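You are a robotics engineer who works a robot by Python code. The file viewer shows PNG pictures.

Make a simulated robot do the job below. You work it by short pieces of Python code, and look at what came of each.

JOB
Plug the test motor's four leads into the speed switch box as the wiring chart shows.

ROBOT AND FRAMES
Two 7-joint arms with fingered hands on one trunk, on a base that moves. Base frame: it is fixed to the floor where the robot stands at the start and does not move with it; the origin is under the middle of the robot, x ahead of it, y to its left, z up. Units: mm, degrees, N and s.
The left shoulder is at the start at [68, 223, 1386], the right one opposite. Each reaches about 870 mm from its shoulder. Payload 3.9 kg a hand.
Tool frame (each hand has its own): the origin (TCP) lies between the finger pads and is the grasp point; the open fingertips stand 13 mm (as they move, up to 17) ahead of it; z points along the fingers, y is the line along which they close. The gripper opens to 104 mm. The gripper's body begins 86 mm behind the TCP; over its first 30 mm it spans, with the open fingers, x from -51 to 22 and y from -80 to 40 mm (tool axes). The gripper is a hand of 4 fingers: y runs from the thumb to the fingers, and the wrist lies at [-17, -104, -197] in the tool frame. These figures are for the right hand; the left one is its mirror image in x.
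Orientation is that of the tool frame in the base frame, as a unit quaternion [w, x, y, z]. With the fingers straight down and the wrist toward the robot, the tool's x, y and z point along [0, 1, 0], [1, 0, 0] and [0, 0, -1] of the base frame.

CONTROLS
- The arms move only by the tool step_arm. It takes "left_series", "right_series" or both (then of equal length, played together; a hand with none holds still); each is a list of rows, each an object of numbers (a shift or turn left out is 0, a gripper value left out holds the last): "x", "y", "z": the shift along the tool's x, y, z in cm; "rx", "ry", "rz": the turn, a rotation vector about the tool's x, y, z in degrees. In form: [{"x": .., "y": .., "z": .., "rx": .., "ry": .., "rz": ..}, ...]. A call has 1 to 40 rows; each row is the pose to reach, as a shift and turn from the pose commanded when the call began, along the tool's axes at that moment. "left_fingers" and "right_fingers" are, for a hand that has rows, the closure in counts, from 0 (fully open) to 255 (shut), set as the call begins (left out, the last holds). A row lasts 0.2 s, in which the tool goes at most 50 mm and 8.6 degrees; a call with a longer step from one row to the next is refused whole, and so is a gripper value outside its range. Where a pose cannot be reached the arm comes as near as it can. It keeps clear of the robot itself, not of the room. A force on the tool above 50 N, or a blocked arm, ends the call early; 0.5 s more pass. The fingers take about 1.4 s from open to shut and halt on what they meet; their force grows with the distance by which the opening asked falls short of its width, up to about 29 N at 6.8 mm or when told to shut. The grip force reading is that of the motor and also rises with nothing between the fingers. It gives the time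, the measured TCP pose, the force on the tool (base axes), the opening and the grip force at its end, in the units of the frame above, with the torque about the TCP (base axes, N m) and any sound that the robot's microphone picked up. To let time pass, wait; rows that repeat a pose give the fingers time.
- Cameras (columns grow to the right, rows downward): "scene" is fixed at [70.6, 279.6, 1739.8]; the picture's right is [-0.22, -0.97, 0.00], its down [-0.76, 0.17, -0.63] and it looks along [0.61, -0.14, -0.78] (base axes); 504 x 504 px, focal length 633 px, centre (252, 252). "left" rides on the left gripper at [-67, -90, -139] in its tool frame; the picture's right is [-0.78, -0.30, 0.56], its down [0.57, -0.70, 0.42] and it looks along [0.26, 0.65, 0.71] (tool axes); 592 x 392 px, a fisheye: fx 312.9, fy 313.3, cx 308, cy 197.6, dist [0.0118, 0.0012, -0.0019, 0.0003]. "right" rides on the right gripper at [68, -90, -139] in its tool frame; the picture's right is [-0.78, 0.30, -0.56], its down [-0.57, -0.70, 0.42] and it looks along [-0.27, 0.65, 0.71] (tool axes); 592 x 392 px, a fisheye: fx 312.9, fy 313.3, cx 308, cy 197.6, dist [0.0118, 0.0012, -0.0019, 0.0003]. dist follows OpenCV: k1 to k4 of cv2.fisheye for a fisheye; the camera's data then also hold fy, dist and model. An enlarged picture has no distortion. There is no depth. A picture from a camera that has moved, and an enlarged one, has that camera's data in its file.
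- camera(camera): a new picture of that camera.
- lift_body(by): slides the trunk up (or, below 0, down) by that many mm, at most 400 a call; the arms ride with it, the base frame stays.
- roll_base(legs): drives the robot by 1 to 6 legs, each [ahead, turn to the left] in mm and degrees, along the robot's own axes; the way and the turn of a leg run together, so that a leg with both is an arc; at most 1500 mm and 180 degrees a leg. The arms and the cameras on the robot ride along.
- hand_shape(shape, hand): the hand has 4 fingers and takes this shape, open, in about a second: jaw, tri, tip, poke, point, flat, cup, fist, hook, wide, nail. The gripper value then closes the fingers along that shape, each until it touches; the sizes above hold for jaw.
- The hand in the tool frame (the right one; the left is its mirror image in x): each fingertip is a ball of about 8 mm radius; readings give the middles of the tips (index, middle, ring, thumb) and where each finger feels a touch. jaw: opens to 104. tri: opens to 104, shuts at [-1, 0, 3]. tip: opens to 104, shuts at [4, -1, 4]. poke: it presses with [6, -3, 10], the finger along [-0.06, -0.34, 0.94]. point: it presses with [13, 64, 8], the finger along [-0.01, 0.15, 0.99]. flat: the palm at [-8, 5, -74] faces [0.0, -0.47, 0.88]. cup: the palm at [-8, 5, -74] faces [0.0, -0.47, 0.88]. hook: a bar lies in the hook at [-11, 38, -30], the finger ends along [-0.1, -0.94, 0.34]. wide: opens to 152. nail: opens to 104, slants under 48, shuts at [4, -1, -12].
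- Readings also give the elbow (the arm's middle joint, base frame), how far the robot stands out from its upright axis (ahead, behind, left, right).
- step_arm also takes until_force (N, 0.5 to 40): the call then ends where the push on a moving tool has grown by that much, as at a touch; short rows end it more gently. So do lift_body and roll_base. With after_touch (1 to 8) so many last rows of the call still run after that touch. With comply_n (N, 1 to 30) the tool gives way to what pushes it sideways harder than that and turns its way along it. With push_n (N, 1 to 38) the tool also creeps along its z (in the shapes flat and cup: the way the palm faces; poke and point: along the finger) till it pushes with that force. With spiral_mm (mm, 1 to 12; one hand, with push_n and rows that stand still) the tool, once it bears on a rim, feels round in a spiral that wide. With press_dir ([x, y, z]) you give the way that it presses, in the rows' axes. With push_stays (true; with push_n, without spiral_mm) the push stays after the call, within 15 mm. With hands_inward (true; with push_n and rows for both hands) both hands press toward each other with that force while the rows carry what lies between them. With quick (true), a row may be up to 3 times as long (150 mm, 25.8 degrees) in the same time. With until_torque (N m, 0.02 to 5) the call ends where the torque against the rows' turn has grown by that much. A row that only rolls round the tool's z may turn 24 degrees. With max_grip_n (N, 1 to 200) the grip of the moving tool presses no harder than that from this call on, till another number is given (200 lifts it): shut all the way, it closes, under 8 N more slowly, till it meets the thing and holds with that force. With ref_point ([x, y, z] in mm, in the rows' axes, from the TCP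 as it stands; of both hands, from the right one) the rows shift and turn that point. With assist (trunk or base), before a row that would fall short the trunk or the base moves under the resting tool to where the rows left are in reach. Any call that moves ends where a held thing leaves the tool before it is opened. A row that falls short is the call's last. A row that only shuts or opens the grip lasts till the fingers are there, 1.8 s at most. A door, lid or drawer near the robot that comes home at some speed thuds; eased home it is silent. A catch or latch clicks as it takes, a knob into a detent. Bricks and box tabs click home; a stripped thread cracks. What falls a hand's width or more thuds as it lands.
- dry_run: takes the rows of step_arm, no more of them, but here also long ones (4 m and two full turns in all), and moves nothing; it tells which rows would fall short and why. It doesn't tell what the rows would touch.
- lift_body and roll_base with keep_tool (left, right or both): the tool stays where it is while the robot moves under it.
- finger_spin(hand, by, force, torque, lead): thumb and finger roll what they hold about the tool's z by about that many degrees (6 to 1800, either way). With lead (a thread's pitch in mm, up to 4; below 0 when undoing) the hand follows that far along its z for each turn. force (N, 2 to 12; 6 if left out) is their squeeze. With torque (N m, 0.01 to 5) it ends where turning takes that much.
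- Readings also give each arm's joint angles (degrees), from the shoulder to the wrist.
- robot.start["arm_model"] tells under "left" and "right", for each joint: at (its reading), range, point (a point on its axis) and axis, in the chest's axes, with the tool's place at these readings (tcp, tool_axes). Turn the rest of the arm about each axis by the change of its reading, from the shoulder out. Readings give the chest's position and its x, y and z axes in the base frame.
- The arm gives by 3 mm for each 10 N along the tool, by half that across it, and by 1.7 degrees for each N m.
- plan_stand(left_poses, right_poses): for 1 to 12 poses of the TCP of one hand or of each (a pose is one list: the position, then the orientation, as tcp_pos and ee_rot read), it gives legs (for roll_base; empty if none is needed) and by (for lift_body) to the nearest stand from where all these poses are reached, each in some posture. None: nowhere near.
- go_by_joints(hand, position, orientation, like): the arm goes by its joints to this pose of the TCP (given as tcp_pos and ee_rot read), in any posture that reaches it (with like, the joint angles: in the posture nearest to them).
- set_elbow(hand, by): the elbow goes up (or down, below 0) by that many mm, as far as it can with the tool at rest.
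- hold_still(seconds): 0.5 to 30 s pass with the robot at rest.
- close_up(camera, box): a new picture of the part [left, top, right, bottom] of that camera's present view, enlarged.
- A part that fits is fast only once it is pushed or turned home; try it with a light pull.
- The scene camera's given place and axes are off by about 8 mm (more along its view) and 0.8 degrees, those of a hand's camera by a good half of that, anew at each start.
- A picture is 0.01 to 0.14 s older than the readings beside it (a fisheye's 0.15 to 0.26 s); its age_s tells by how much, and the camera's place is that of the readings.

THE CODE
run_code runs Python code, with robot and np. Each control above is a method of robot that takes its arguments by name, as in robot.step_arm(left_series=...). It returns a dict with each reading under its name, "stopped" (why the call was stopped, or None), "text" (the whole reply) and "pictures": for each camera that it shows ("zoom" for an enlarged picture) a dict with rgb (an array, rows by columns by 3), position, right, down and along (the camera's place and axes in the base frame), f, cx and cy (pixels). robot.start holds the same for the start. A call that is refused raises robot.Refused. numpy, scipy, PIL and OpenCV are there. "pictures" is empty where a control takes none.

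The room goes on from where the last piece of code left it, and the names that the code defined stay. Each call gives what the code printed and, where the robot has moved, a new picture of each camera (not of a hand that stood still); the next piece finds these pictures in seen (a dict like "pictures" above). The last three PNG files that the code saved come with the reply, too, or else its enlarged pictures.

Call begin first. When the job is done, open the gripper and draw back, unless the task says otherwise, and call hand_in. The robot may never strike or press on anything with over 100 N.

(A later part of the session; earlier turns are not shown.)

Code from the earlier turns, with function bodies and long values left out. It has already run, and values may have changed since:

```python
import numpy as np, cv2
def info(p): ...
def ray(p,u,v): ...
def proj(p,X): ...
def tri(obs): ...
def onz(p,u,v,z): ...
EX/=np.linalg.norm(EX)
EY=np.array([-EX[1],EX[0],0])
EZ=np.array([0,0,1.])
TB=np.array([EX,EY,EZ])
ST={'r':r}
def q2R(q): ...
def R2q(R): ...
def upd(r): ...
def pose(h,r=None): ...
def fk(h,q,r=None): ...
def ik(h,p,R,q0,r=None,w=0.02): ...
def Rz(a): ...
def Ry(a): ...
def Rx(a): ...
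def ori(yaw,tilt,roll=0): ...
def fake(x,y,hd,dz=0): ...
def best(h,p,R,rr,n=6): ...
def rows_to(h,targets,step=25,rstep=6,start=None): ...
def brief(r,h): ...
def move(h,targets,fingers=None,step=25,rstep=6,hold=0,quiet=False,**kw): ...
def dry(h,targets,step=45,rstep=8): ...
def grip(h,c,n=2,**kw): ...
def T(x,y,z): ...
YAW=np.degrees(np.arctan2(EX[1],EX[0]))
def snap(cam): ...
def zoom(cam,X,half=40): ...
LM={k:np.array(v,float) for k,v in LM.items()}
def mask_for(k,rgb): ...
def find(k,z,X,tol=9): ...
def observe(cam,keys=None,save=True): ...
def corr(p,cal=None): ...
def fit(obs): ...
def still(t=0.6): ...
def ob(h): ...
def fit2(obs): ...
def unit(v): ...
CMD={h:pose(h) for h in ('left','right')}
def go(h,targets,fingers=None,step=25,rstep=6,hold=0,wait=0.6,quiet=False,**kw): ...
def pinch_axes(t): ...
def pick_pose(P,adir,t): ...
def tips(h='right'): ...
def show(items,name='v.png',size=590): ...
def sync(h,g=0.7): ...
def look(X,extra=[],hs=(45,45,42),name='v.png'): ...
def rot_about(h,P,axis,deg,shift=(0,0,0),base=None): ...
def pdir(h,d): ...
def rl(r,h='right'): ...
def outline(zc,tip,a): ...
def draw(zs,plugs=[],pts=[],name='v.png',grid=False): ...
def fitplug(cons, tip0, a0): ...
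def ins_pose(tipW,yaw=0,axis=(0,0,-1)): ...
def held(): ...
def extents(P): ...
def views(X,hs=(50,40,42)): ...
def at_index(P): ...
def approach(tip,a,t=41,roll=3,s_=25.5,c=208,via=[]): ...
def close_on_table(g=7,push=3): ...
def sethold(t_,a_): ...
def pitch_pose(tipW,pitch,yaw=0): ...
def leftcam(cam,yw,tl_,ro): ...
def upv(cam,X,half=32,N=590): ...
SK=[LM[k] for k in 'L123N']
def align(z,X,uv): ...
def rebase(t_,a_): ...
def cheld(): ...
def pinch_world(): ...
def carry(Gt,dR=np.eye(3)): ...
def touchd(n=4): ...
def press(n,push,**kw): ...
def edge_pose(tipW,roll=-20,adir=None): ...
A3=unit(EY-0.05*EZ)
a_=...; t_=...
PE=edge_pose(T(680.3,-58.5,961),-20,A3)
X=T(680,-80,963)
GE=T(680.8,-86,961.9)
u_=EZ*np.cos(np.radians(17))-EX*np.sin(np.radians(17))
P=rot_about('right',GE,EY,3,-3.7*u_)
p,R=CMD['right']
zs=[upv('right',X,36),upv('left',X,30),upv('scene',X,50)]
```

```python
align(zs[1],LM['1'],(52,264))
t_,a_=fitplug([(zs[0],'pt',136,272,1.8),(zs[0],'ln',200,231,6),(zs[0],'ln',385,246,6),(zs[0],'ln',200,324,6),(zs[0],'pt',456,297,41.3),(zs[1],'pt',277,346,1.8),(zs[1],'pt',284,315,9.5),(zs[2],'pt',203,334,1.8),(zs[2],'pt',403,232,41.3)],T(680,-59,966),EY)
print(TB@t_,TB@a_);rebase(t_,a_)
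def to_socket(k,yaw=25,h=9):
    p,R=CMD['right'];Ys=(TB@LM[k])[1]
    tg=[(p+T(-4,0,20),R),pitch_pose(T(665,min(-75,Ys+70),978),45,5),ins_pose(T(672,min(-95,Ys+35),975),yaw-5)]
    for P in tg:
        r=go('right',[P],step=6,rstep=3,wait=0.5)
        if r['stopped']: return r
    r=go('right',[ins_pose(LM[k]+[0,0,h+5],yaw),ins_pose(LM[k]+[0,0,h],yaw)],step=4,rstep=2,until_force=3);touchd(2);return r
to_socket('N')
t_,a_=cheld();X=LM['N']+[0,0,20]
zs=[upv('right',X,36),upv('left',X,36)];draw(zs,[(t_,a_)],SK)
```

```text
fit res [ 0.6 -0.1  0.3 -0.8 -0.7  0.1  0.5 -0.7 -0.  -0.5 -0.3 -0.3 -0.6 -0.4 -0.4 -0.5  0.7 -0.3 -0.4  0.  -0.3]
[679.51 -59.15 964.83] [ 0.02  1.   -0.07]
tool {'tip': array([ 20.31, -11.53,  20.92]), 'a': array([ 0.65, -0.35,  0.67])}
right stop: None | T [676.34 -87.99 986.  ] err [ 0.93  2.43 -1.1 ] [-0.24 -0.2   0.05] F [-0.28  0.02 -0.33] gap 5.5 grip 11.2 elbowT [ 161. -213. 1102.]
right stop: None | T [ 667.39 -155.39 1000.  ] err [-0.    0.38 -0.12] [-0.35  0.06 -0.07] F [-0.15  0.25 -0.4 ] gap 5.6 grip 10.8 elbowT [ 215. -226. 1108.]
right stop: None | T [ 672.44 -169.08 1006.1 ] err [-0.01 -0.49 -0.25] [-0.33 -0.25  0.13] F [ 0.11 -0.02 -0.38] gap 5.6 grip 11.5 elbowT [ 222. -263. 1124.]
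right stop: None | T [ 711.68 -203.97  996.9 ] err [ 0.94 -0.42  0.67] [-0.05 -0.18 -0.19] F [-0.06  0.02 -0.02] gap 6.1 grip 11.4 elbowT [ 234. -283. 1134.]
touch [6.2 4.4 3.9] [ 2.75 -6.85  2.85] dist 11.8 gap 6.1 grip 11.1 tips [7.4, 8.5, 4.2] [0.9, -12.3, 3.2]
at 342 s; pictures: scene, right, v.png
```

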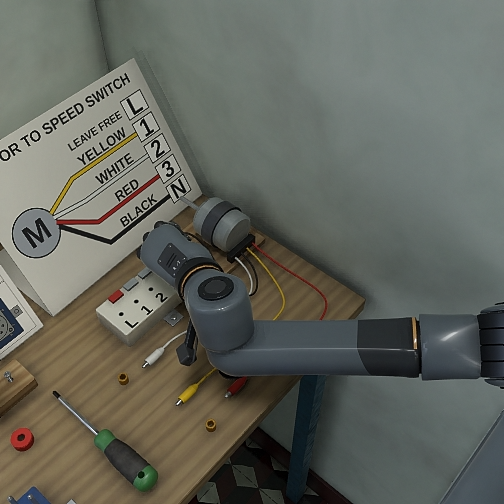

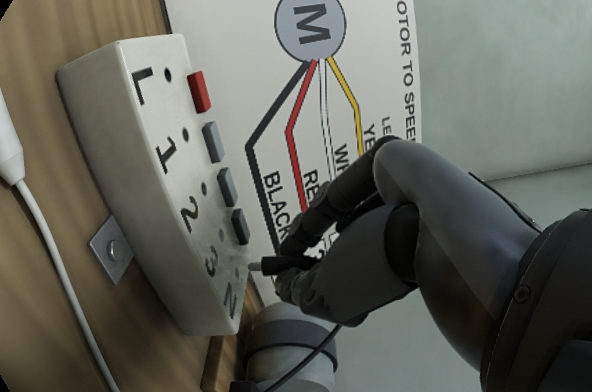

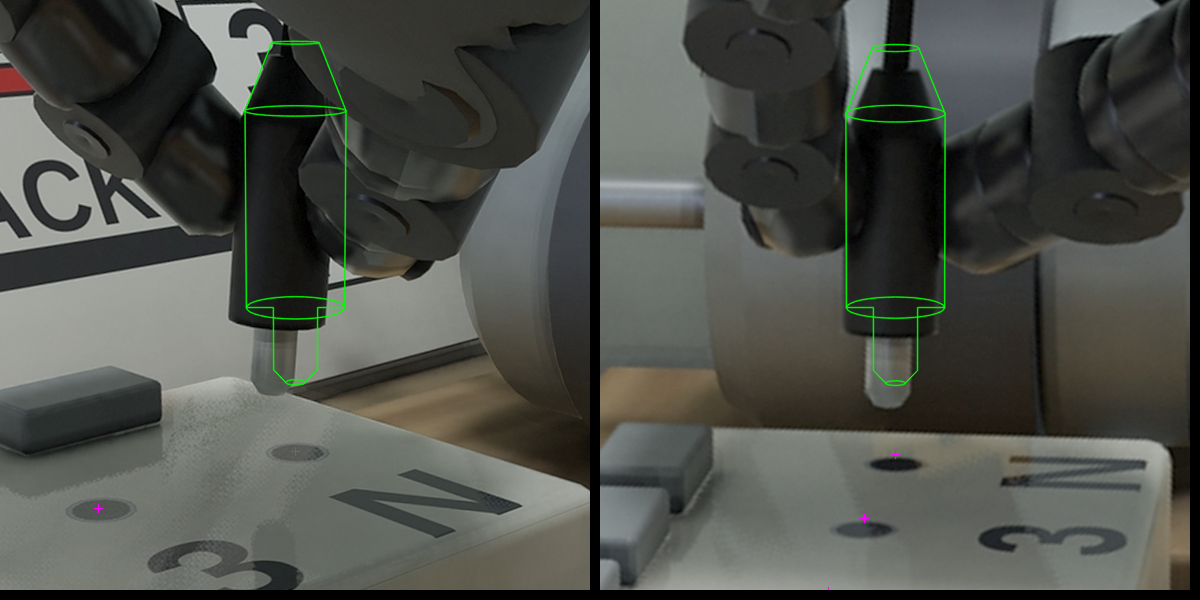

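```python
align(zs[0],LM['N'],(298,453));align(zs[1],LM['N'],(295,464))
t_,a_=fitplug([(zs[0],'pt',272,393,0),(zs[0],'pt',277,320,9.5),(zs[0],'ln',240,125,6),(zs[0],'ln',229,315,6),(zs[0],'ln',326,315,6),(zs[1],'pt',287,406,0),(zs[1],'pt',290,331,9.5),(zs[1],'pt',296,70,41.5)],t_,a_)
print('tip - socket',TB@(t_-LM['N']),'axis',TB@a_);rebase(t_,a_)
r=go('right',[ins_pose(LM['N']+[0,0,2.5],25)],step=2,rstep=1.5,until_force=2)
X=LM['N']+[0,0,16]
zs=[upv('right',X,30),upv('left',X,30)];draw(zs,[],SK,name='b.png')
```

```text
fit res [-0.1 -0.  -0.3  0.  -0.   0.  -0.1 -0.1 -0.2  0.   0.1 -0.2  0.1  0.1  0.1 -0.  -0.1  0.3]
tip - socket [0.55 3.72 8.07] axis [ 0.02  0.07 -1.  ]
tool {'tip': array([ 23.76, -10.53,  19.48]), 'a': array([ 0.71, -0.32,  0.63])}
right stop: None | T [ 709.9  -203.52  990.3 ] err [-0.95  1.45 -0.52] [ 0.12 -0.37  0.02] F [-0.24 -0.05 -0.01] gap 6.1 grip 10.9 elbowT [ 234. -282. 1136.]
at 344 s; pictures: scene, right, b.png
```

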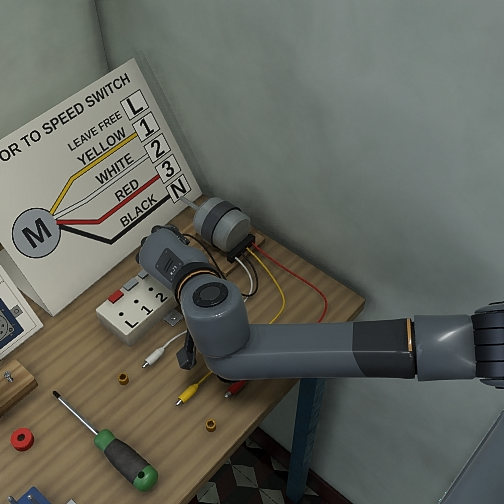

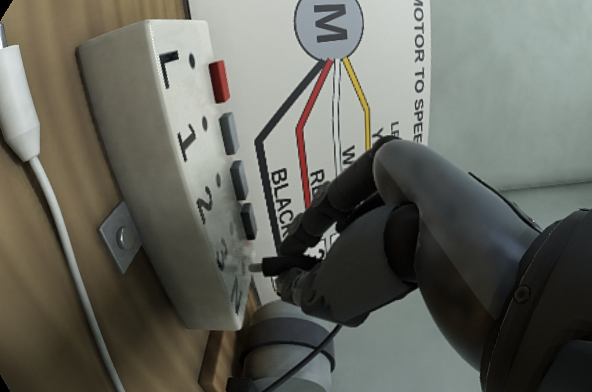

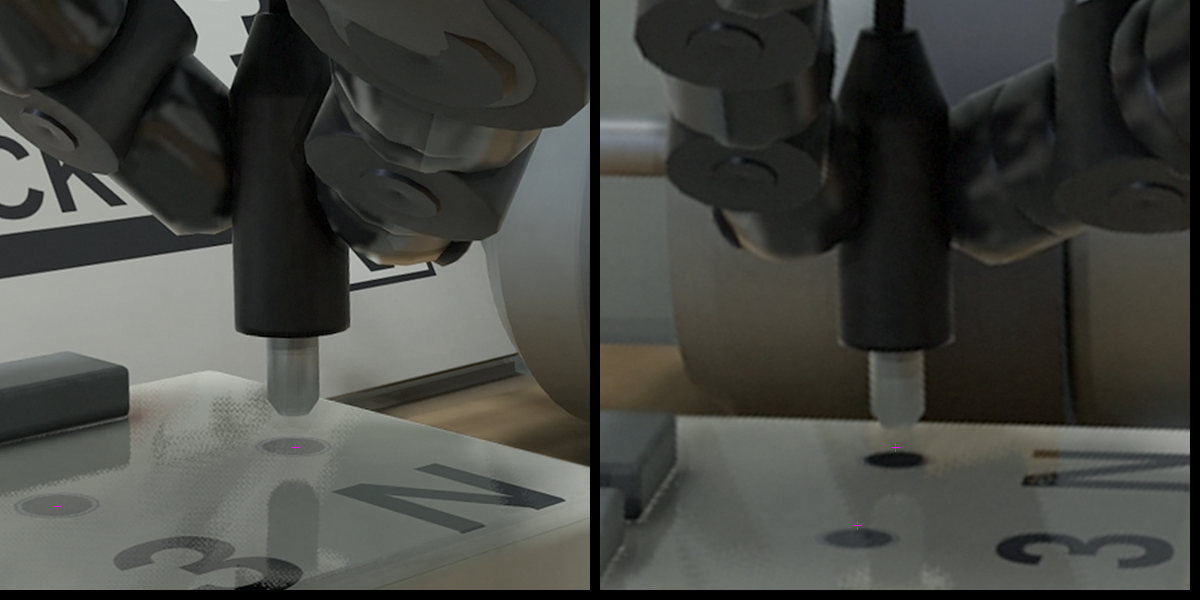

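```python
p,R=CMD['right'];z0=pose('right')[0][2];PIN=(p.copy(),R.copy())
r=go('right',[(p+T(0.15,0,-13),R)],step=0.6,until_force=4);rl(ST['r']);print(r['text'][-200:],'sunk',z0-pose('right')[0][2])
X=LM['N']+[0,0,12]
zs=[upv('right',X,30),upv('left',X,30)];draw(zs,[],SK,name='b.png')
```

```text
right stop: stopped in row 17 (right hand): the force on the tool changed by as much as was asked; the commanded pose now lies on the row's line, as far along as the tool got | T [ 710.44 -203.8   985.1 ] err [-0.56  1.17  7.28] [-0.1  -0.28 -0.12] F [1.8  1.59 1.46] gap 4.2 grip 24.2 elbowT [ 242. -281. 1135.]
{'ft_force': [0.6, 2.4, 1.7], 'mean force': [0.5, 2.35, 1.46], 'wrist_torque': [0.03, -0.02, 0.01], 'finger_gap': 4.2, 'grip_force': 24.2, 'fingertips': [[6.9, 8.2, 4.4], [-11.0, -2.3, -58.1], [-29.4, -4.3, -64.0], [0.1, -10.6, 2.6]], 'touch': [[5.8, 5.0, 3.4], None, None, [1.5, -5.9, 3.0]]} None
098, -0.0003], [0.0001, 0.0005, 1.0]]
stopped in row 17 (right hand): the force on the tool changed by as much as was asked; the commanded pose now lies on the row's line, as far along as the tool got sunk 5.199999999999932
at 348 s; pictures: scene, right, b.png
```

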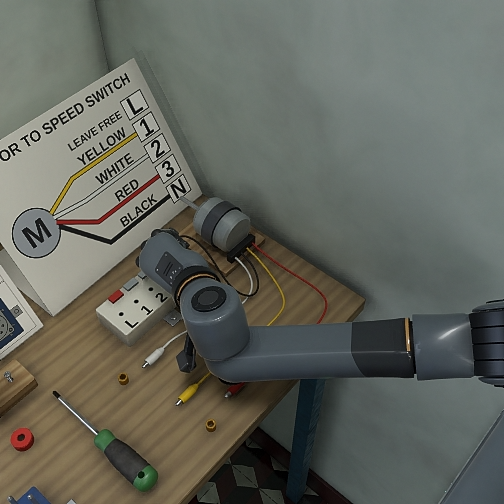

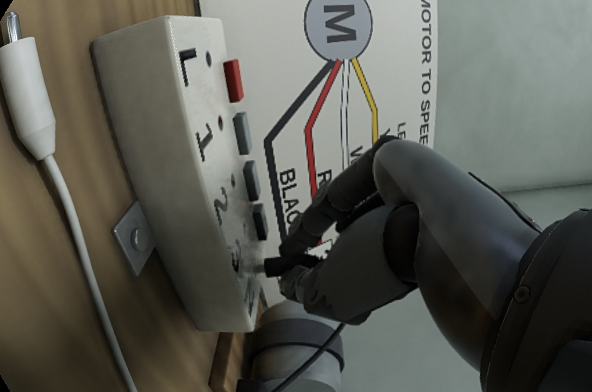

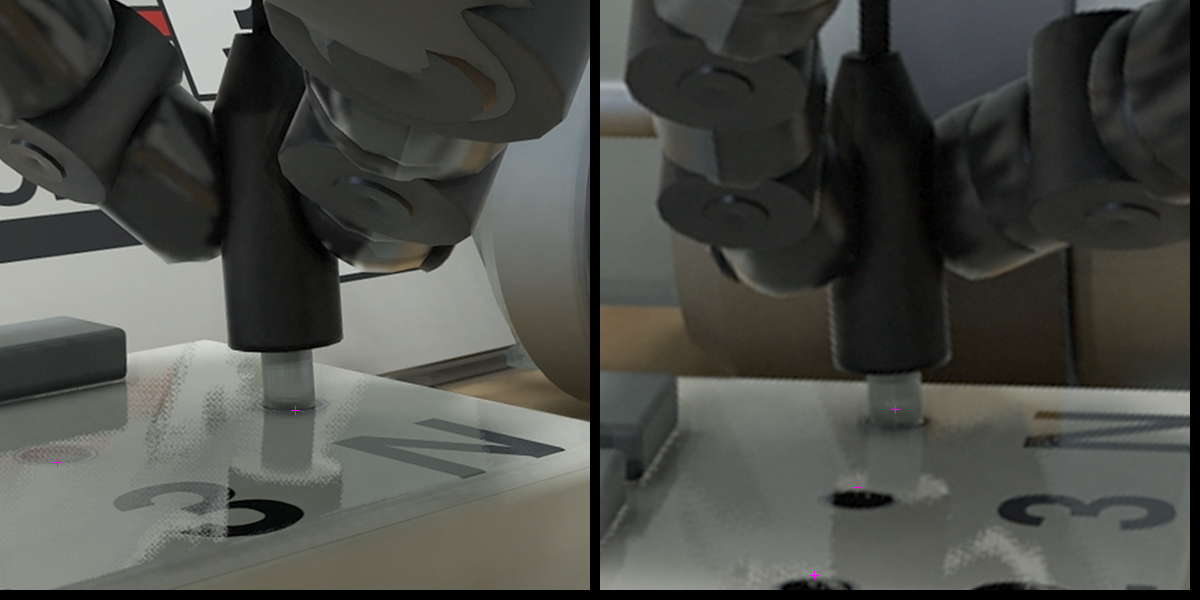

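```python
align(zs[0],LM['N'],(290,406));align(zs[1],LM['N'],(296,422))
t_,a_=fitplug([(zs[0],'pt',286,343,9.5),(zs[0],'ln',214,125,6),(zs[0],'ln',228,340,6),(zs[0],'ln',343,337,6),(zs[0],'ln',289,405,0),(zs[1],'pt',292,365,9.5),(zs[1],'pt',272,56,41.5),(zs[1],'ln',295,420,0)],LM['N']-[0,0,3],-EZ)
print('tip - socket',TB@(t_-LM['N']),'axis',TB@a_)
ax=np.cross(a_,-EZ);ang=np.degrees(np.arcsin(np.linalg.norm(ax)));print(ang)
P=rot_about('right',LM['N']-[0,0,1.5],ax,ang,T(0.3,0.3,0))
go('right',[P],step=1,rstep=1,until_force=5)
p,R=CMD['right']
r=go('right',[(p+T(0,0,-11),R)],step=0.6,until_force=10);rl(ST['r']);print(r['text'][-200:],'sunk',z0-pose('right')[0][2])
zs=[upv('right',X,30),upv('left',X,30)];draw(zs,[],SK,name='b.png')
```

```text
fit res [-0.1  0.  -0.3 -0.  -0.1 -0.1  0.   0.1 -0.   0.2  0.  -0.   0.1  0. ]
tip - socket [-0.11 -0.04 -3.24] axis [-0.06 -0.02 -1.  ]
3.54687640615764
right stop: None | T [ 709.25 -205.41  984.6 ] err [ 0.3  -1.26 -0.45] [-0.08  0.32 -0.01] F [0.1  0.27 2.6 ] gap 4.4 grip 25.3 elbowT [ 236. -282. 1137.]
right stop: None | T [ 709.11 -204.93  975.1 ] err [ 0.15 -0.78  1.05] [-0.12 -0.16 -0.05] F [ 1.42 -0.22  8.75] gap 4.2 grip 24.5 elbowT [ 236. -282. 1136.]
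{'ft_force': [1.4, -0.1, 9.6], 'mean force': [1.27, 0.67, 8.75], 'wrist_torque': [-0.01, 0.0, 0.03], 'finger_gap': 4.2, 'grip_force': 24.5, 'fingertips': [[6.9, 8.8, 4.1], [-11.0, -2.3, -58.1], [-30.7, -4.7, -63.8], [-0.8, -11.6, 2.4]], 'touch': [[5.8, 5.0, 4.4], None, None, [1.9, -6.2, 3.6]]} None
: [32.7, 102.9, 35.8]
stands out: [670.0, 239.0, 357.0, 423.0]
chest position: [34.5, 102.7, 1387.3]
chest axes: [[0.8099, 0.5865, 0.0006], [-0.5865, 0.8099, -0.0004], [-0.0007, 0.0, 1.0]]
heard: snap sunk 15.199999999999932
at 355 s; pictures: scene, right, b.png
```

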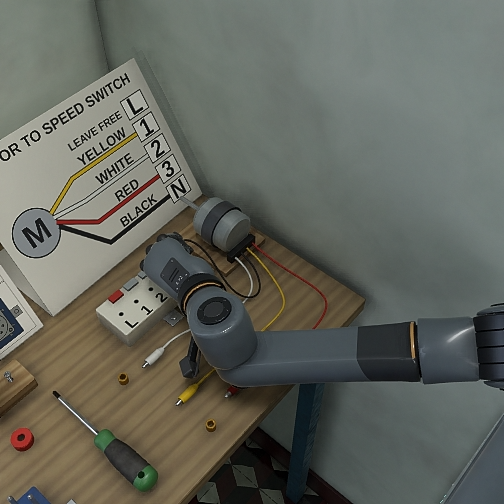

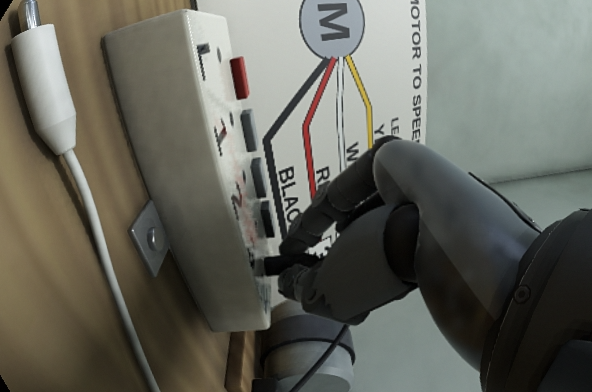

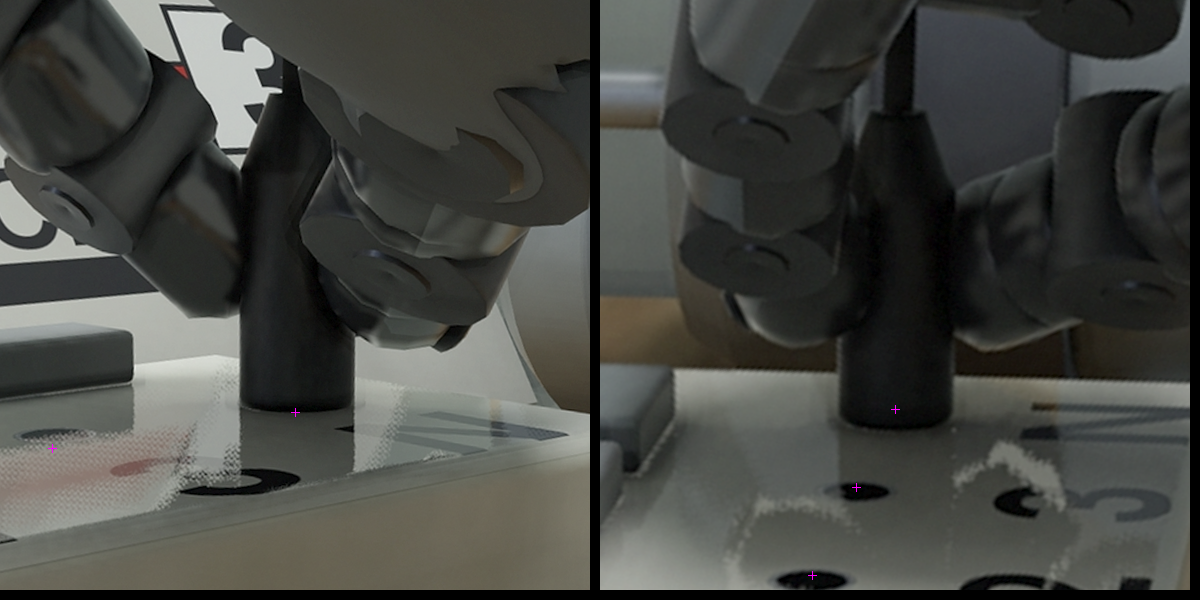

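```python
def fz(): r=still(0.8);return TB@np.array(r['right_mean force'])
def pull_test():
    for i in range(9):
        f=fz()
        if f[2]<-1.6: break
        p,R=CMD['right'];d=min(2.0,max(0.4,(f[2]+1.8)*0.25))
        go('right',[(p+[0,0,d],R)],wait=0,quiet=True);CMD['right']=(p+[0,0,d],R);print('up',round(d,1),'from',f)
    print('pull',fz())
    return [upv('right',X,30),upv('left',X,30)]
zs=pull_test();draw(zs,[],SK,name='a.png')
p,R=CMD['right'];go('right',[(p+[0,0,-1.6],R)],step=0.6)
def release(k):
    grip('right',218,n=3);rl(ST['r'])
    p,R=CMD['right'];u=-R[:,2].copy();u[2]=0;u=unit(u)
    go('right',[(p+u*8+[0,0,4],R),(p+u*30+[0,0,25],R),(p+u*50+[0,0,55],R)],step=4,until_force=4)
release('N')
X=LM['N']+[0,0,20]
zs=[upv('right',X,50),upv('left',X,50),upv('scene',X,110)];draw(zs,[],SK,name='b.png')
```

```text
up 2.0 from [1.06 0.12 9.31]
up 2.0 from [1.13 0.1  6.27]
up 1.3 from [ 0.52 -0.59  3.22]
up 1.2 from [0.76 0.44 3.09]
up 0.4 from [ 0.05 -0.41 -0.38]
pull [-1.04  0.01 -2.76]
right stop: None | T [ 708.13 -205.07  977.6 ] err [-0.82 -0.93 -1.72] [-0.14  0.14 -0.01] F [-1.17 -0.18 -0.6 ] gap 4.1 grip 25.2 elbowT [ 235. -282. 1136.]
right c 218 gap 15.8 grip 0.1 tips [[8.2, 13.7, 4.1], [-9.9, -3.7, -45.8], [-30.0, -6.7, -53.7], [0.7, -17.3, 3.4]] F [-0.9, 0.3, 0.3] None
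{'ft_force': [-0.9, 0.3, 0.3], 'mean force': [-0.2, -0.28, 0.1], 'wrist_torque': [0.01, 0.03, 0.02], 'finger_gap': 15.8, 'grip_force': 0.1, 'fingertips': [[8.2, 13.7, 4.1], [-9.9, -3.7, -45.8], [-30.0, -6.7, -53.7], [0.7, -17.3, 3.4]]} None
right stop: None | T [ 680.46 -163.45 1031.6 ] err [-0.85 -0.97 -2.72] [-0.07  0.09  0.09] F [-0.17 -0.11  0.08] gap 15.8 grip 0.0 elbowT [ 222. -274. 1123.]
at 371 s; pictures: scene, right, a.png, b.png
```

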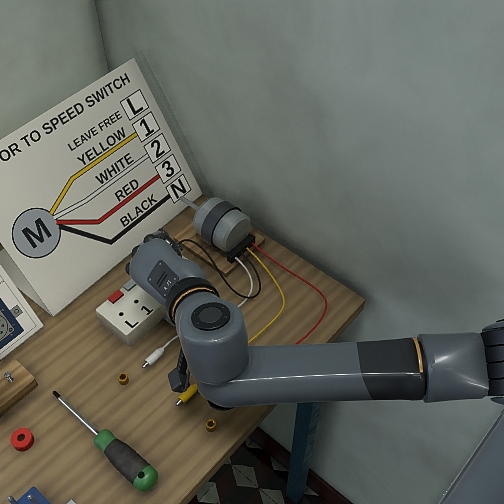

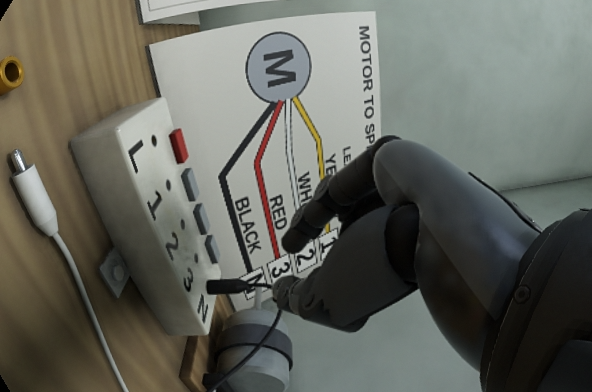

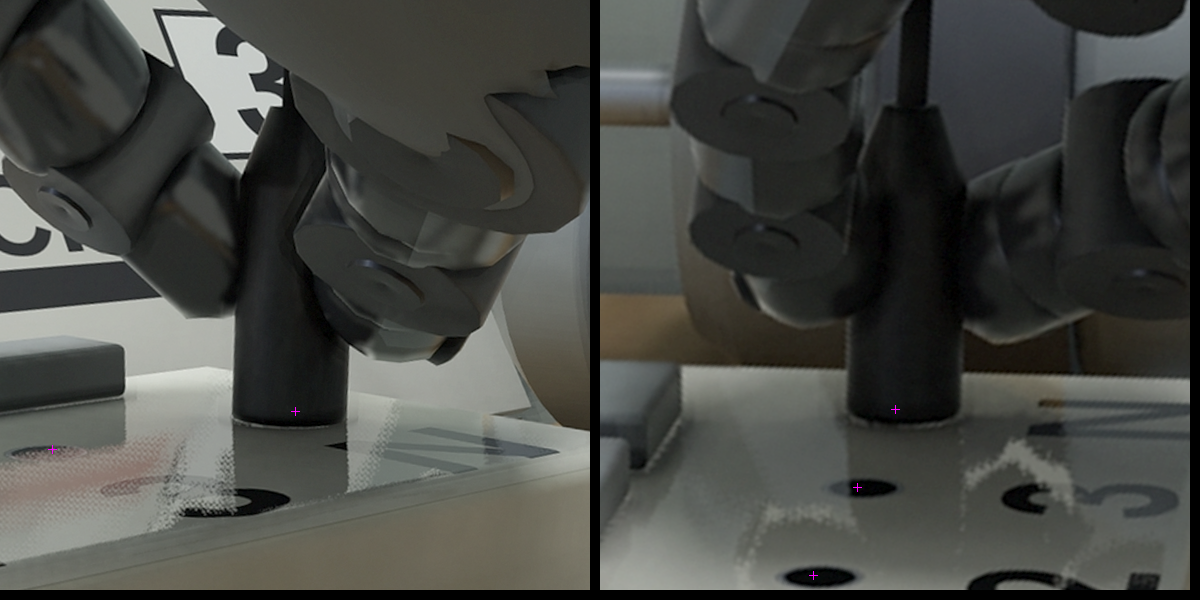

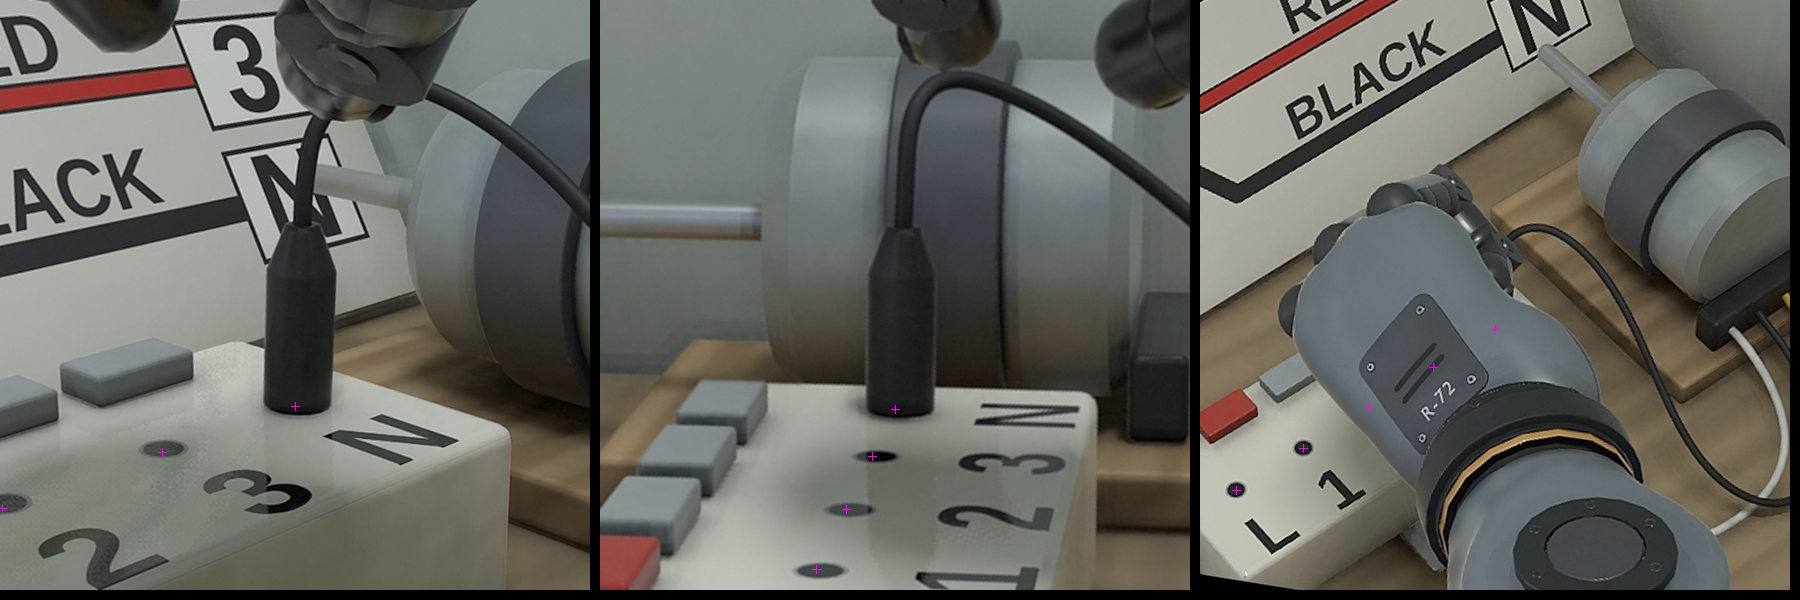

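```python
sync('right',0.8)
go('right',[(T(620,-130,1050),ori(YAW,-15)),(T(530,-150,1010),ori(YAW-10,20))],fingers=208,max_grip_n=7)
X=T(514,-118,926)
zs=[upv('right',X,40),upv('left',X,40),upv('scene',X,40)]
tipR,aR=T(514.6,-97.6,926.4),EY
draw(zs,[(tipR,aR)],[])
```

```text
right stop: None | T [ 530.92 -152.19 1010.6 ] err [ 0.92 -2.19  0.6 ] [-0.03  0.15  0.08] F [-0.09  0.01  0.02] gap 18.9 grip 0.1 elbowT [  73. -210. 1114.]
at 375 s; pictures: scene, right, v.png
```

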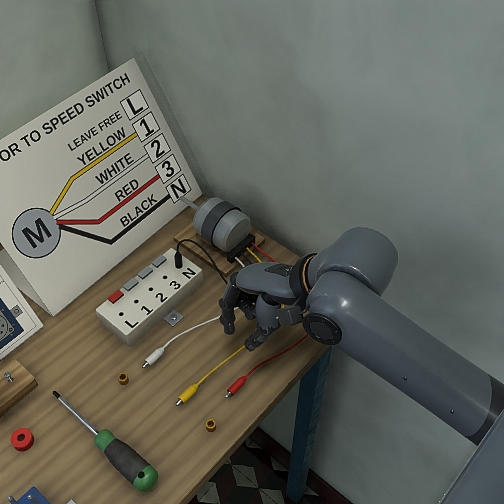

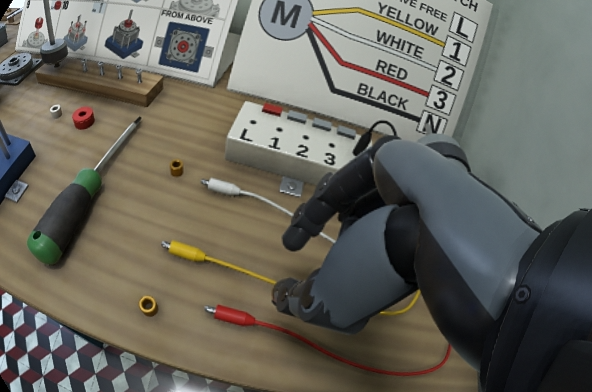

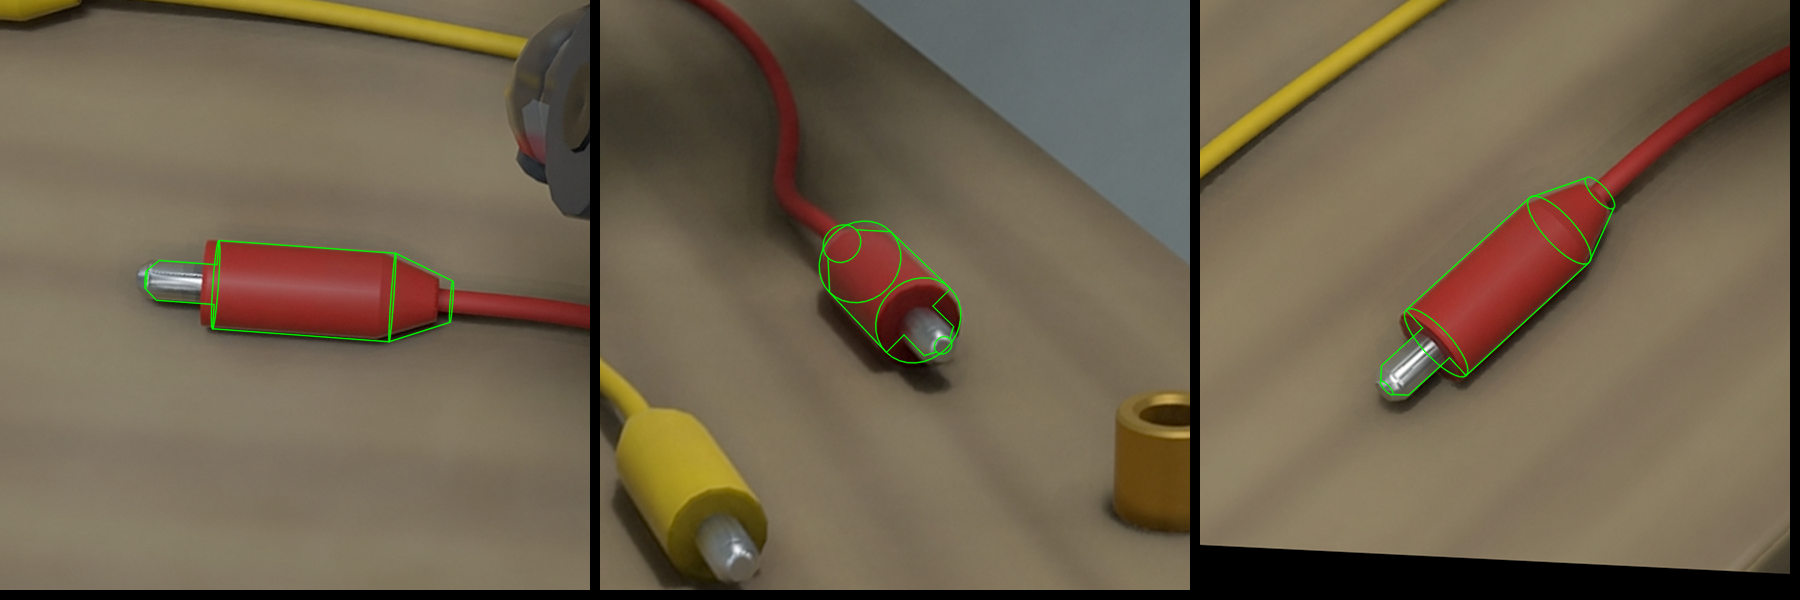

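```python
tipR=T(514.6,-96.5,926.4)
GR,PR=approach(tipR,aR,t=39,roll=1,s_=26,c=210)
X=GR
zs=[upv('right',X,30),upv('left',X,30),upv('scene',X,45)];draw(zs,[(tipR,aR)],list(tips()[[0,3]]))
```

```text
right stop: None | T [ 513.89 -127.63  959.4 ] err [ 0.74 -0.31 -0.95] [-0.19 -0.18 -0.16] F [-0.24  0.08  0.21] gap 18.9 grip 0.0 elbowT [  54. -222. 1122.]
right stop: None | T [ 514.33 -128.71  942.6 ] err [ 1.19 -1.39  0.25] [ 0.2   0.17 -0.1 ] F [ 0.57  0.47 -0.04] gap 18.9 grip 0.0 elbowT [  55. -223. 1122.]
right stop: None | T [ 513.99 -127.33  934.8 ] err [ 0.84 -0.01  0.95] [ 0.2   0.17 -0.1 ] F [ 0.   -0.3  -0.01] gap 18.9 grip 0.0 elbowT [  52. -218. 1119.]
[[ 531.68 -122.85  933.71]
 [ 505.08 -162.72  964.43]
 [ 495.   -181.17  958.66]
 [ 497.2  -120.42  935.59]] G [ 514.6 -122.5  929.9]
at 381 s; pictures: scene, right, v.png
```

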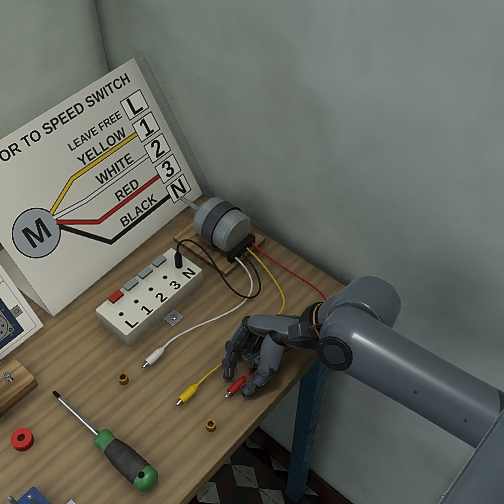

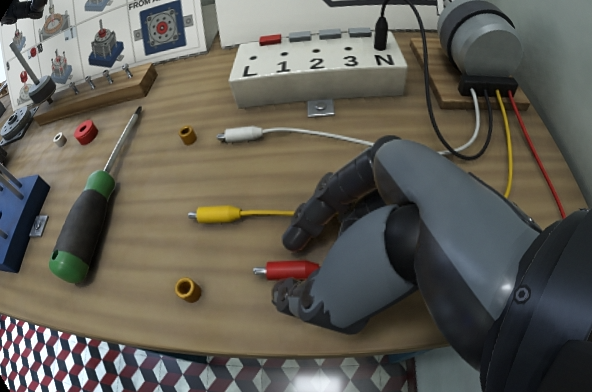

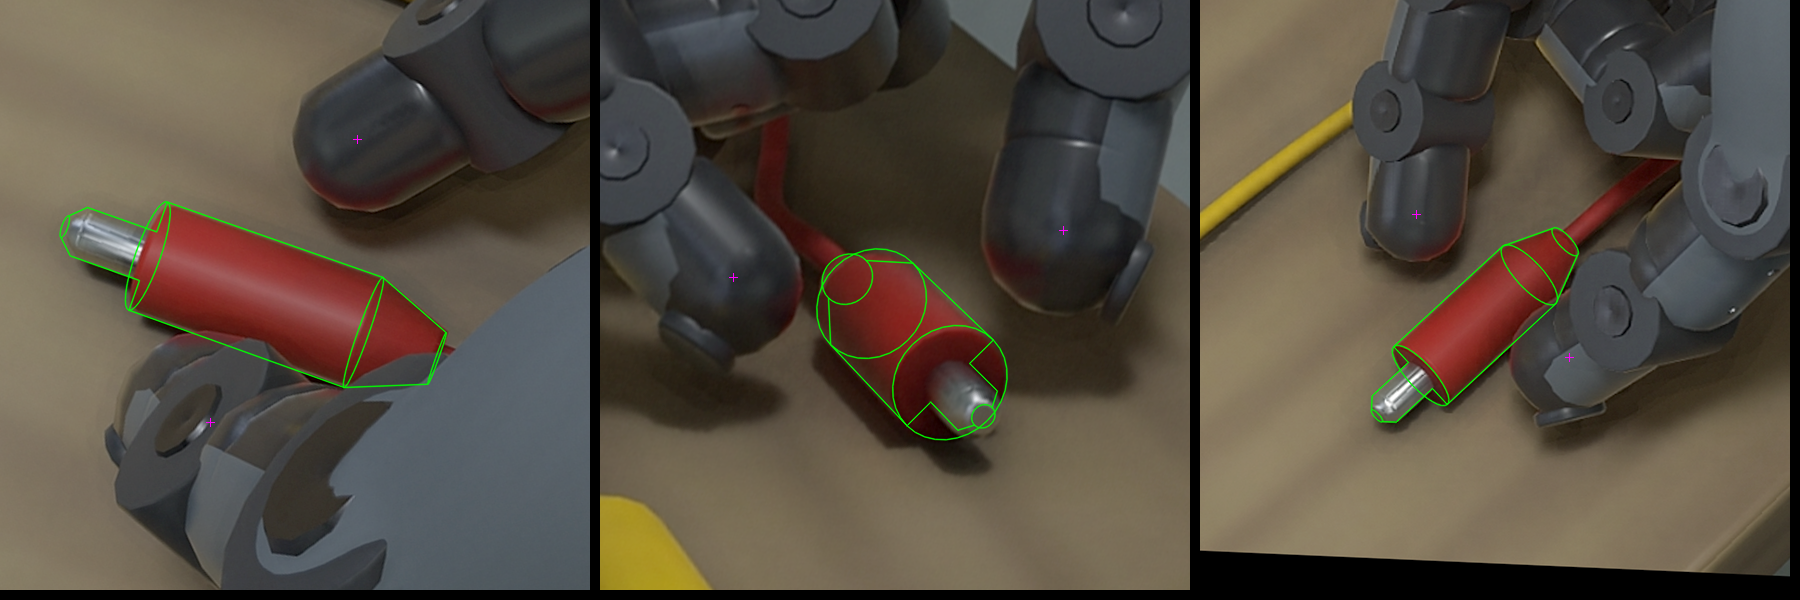

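```python
def pick(G):
    p,R=CMD['right']
    go('right',[(p+[0,0,-7],R)],step=0.8,until_force=1.8)
    press(5,8)
    press(8,8,right_fingers=255,max_grip_n=9)
    still();CMD['right']=pose('right');p,R=CMD['right']
    go('right',[(p+[0,0,13],R)],step=2);touchd(3);sync('right',0.8)
    X=G+[0,0,7]
    zs=[upv('right',X,32),upv('left',X,32),upv('scene',X,40)];draw(zs,[],list(tips()[[0,3]]),name='b.png');return zs
zs=pick(GR)
```

```text
right stop: stopped in row 7 (right hand): the force on the tool changed by as much as was asked; the commanded pose now lies on the row's line, as far along as the tool got | T [ 513.61 -127.68  932.4 ] err [ 0.46 -0.35  5.55] [ 0.23  0.06 -0.14] F [0.21 0.   0.26] gap 18.9 grip 0.0 elbowT [  53. -217. 1122.]
{'ft_force': [1.1, 0.1, 9.5], 'mean force': [1.15, 0.51, 6.88], 'wrist_torque': [0.15, -0.09, -0.02], 'finger_gap': 18.0, 'grip_force': 0.1, 'fingertips': [[8.4, 15.7, 4.3], [-9.9, -3.7, -45.8], [-30.0, -6.7, -53.7], [-0.4, -17.9, 3.1]], 'touch': [[3.0, 15.7, 13.2], None, None, None]} None
[[ 531.87 -123.61  930.59]
 [ 497.26 -120.83  932.12]]
{'ft_force': [1.1, -0.6, 7.3], 'mean force': [1.23, 0.23, 7.73], 'wrist_torque': [-0.01, 0.06, -0.03], 'finger_gap': 6.6, 'grip_force': 9.3, 'fingertips': [[7.7, 9.1, 4.2], [-10.6, -3.0, -55.4], [-30.7, -4.1, -64.3], [-0.5, -11.4, 1.1]], 'touch': [[5.0, 5.7, 5.5], None, None, [-2.3, -8.0, 7.2]]} None
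[[ 525.31 -122.41  931.02]
 [ 503.12 -124.24  932.19]]
right stop: None | T [ 514.29 -128.43  939.4 ] err [ 0.24 -0.68 -4.9 ] [0.04 0.24 0.09] F [-0.09 -0.04  0.06] gap 6.3 grip 3.7 elbowT [  54. -221. 1120.]
touch [3.97 4.63 5.7 ] [-0.1  -4.9   5.27] dist 10.4 gap 6.3 grip 4.5 tips [7.7, 9.1, 4.2] [0.2, -12.3, 1.4]
at 392 s; pictures: scene, right, b.png
```

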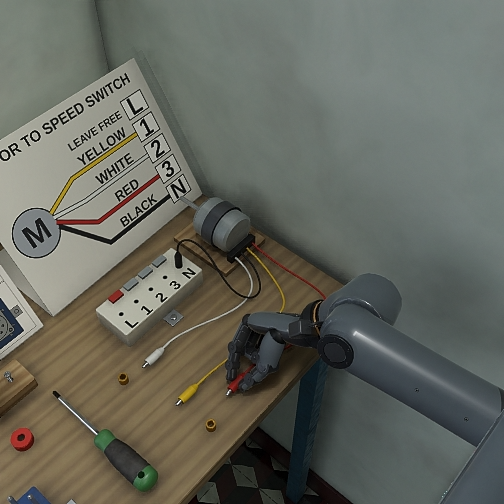

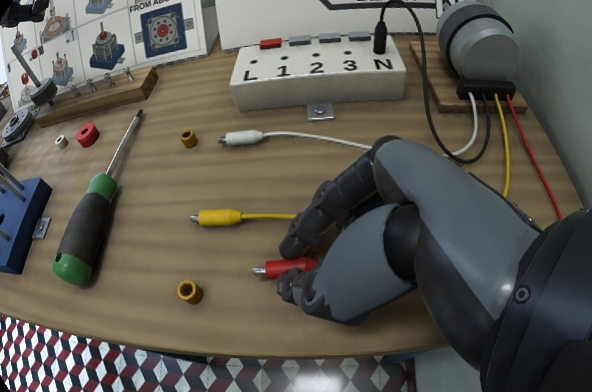

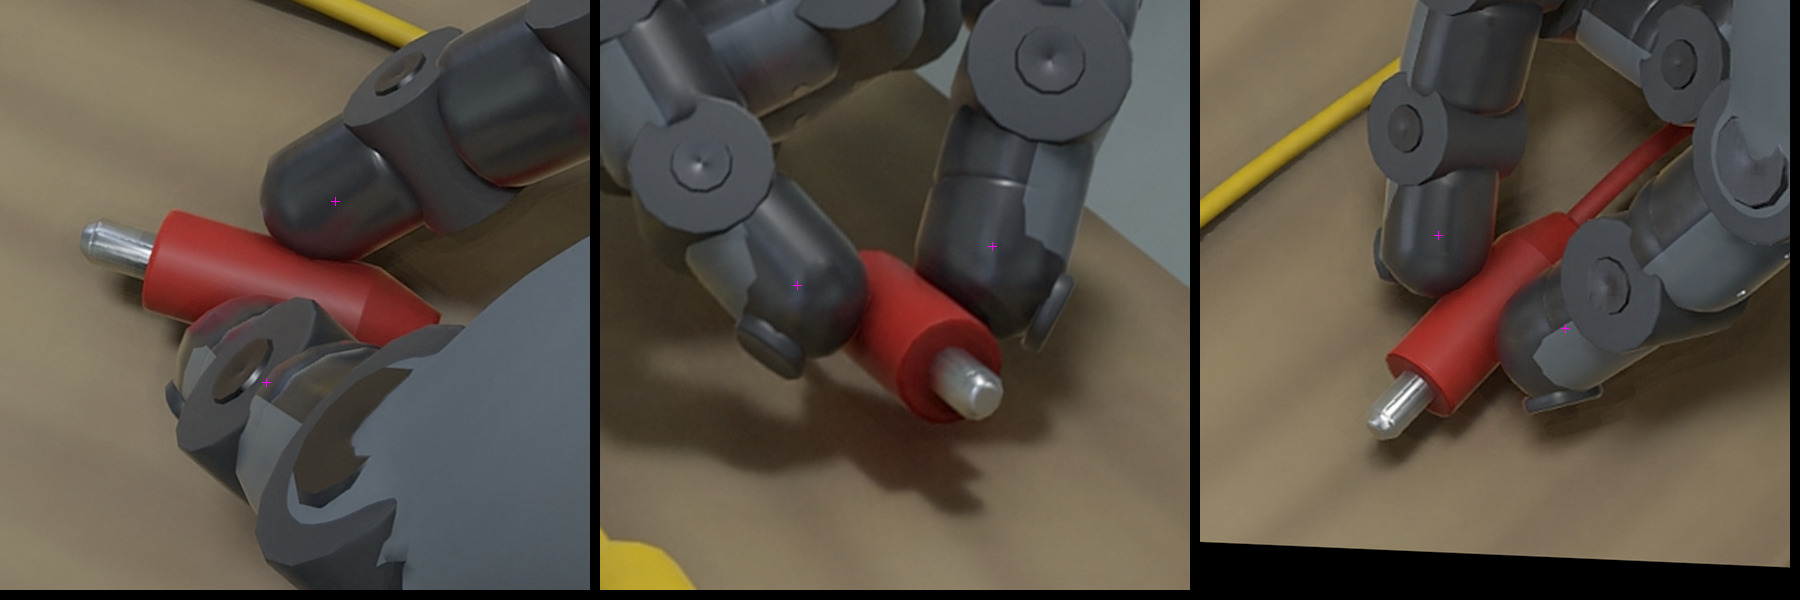

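```python
t_,a_=fitplug([(zs[0],'pt',95,238,1.8),(zs[0],'ln',180,210,6),(zs[0],'ln',270,235,6),(zs[0],'ln',150,309,6),(zs[0],'pt',157,260,9.5),(zs[1],'pt',379,394,1.8),(zs[1],'pt',348,370,9.5),(zs[2],'pt',183,424,1.8),(zs[2],'pt',218,384,9.5),(zs[2],'pt',373,221,41.3)],tipR+[0,0,7],aR)
rebase(t_,a_);print(TB@t_,TB@a_)
def to_edge(via,Ytip=-58.5,roll=-19):
    PE=edge_pose(T(680.6,Ytip,961.5),roll,A3);extents(PE)
    for P in via+[(PE[0]+[0,0,8],PE[1])]:
        r=go('right',[P],step=4,rstep=2.5,until_force=4);touchd(1)
        if r['stopped']: break
    t_,a_=cheld();X=t_-a_*22
    zs=[upv('right',X,36),upv('left',X,36),upv('scene',X,50)];draw(zs,[(t_,a_)],SK+[T(676.5,y,955.9) for y in (-66,-90,-120)]);return zs,t_,a_
zs,t_,a_=to_edge([edge_pose(T(520,-96,950),0,A3),edge_pose(T(585,-85,955),-5,A3),edge_pose(T(645,-60,972),-13,A3)])
```

```text
fit res [-0.2 -0.3 -0.2  0.   0.1 -0.6  0.2 -0.2 -0.   0.1  0.1 -0.1 -0.1 -0.2  0.4  0.3  0.6  0.1  0.2  0.2  0.1  0.   0.2 -0. ]
tool {'tip': array([17.74, -8.3 , 25.31]), 'a': array([ 0.65, -0.31,  0.69])}
[513.67 -97.04 933.51] [-0.04  1.   -0.06]
   cam [ 559. -103. 1102.]   wrist [ 516. -199. 1076.]   mcp [ 697. -142. 1050.]   ringkn [ 689. -143.  962.]   palm [ 647. -177.  986.]   thumbbase [ 606.  -93. 1018.]   idxPIP [ 708. -117. 1006.]
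right stop: None | T [ 519.75 -124.76  955.1 ] err [ 0.49  2.59 -1.32] [-0.08 -0.37  0.23] F [ 0.16 -0.02 -0.02] gap 6.8 grip 3.7 elbowT [  51. -212. 1124.]
touch [4.  5.2 6.8] [ 0.7 -6.1  4.9] dist 11.9 gap 6.8 grip 4.2 tips [7.7, 9.1, 4.2] [0.8, -12.0, 2.9]
right stop: None | T [ 583.22 -113.63  959.6 ] err [-0.62  2.72 -1.73] [-0.15 -0.2   0.23] F [-0.05  0.62 -0.2 ] gap 6.5 grip 4.2 elbowT [ 100. -223. 1111.]
touch [3.7 4.9 6.2] [ 1.  -5.   4.6] dist 10.4 gap 6.5 grip 4.3 tips [7.7, 9.1, 4.2] [1.6, -10.4, 1.4]
right stop: None | T [642.51 -90.33 976.9 ] err [-0.68  1.03 -1.23] [-0.24  0.1  -0.05] F [-0.2   0.02 -0.18] gap 7.0 grip 3.4 elbowT [ 145. -222. 1103.]
touch [4.2 4.2 5.7] [ 0.4 -5.   4.9] dist 10.0 gap 6.3 grip 4.2 tips [8.3, 8.8, 4.3] [-0.2, -11.0, 3.4]
right stop: None | T [677.28 -88.07 974.4 ] err [-1.05  1.8  -1.01] [-0.05 -0.33  0.19] F [ 0.13 -0.04  0.14] gap 6.3 grip 3.8 elbowT [ 167. -224. 1103.]
touch [4.3 4.4 5.7] [-0.5 -5.   5.6] dist 10.6 gap 6.3 grip 3.9 tips [6.9, 8.6, 3.3] [-0.2, -11.0, 3.4]
at 408 s; pictures: scene, right, v.png
```

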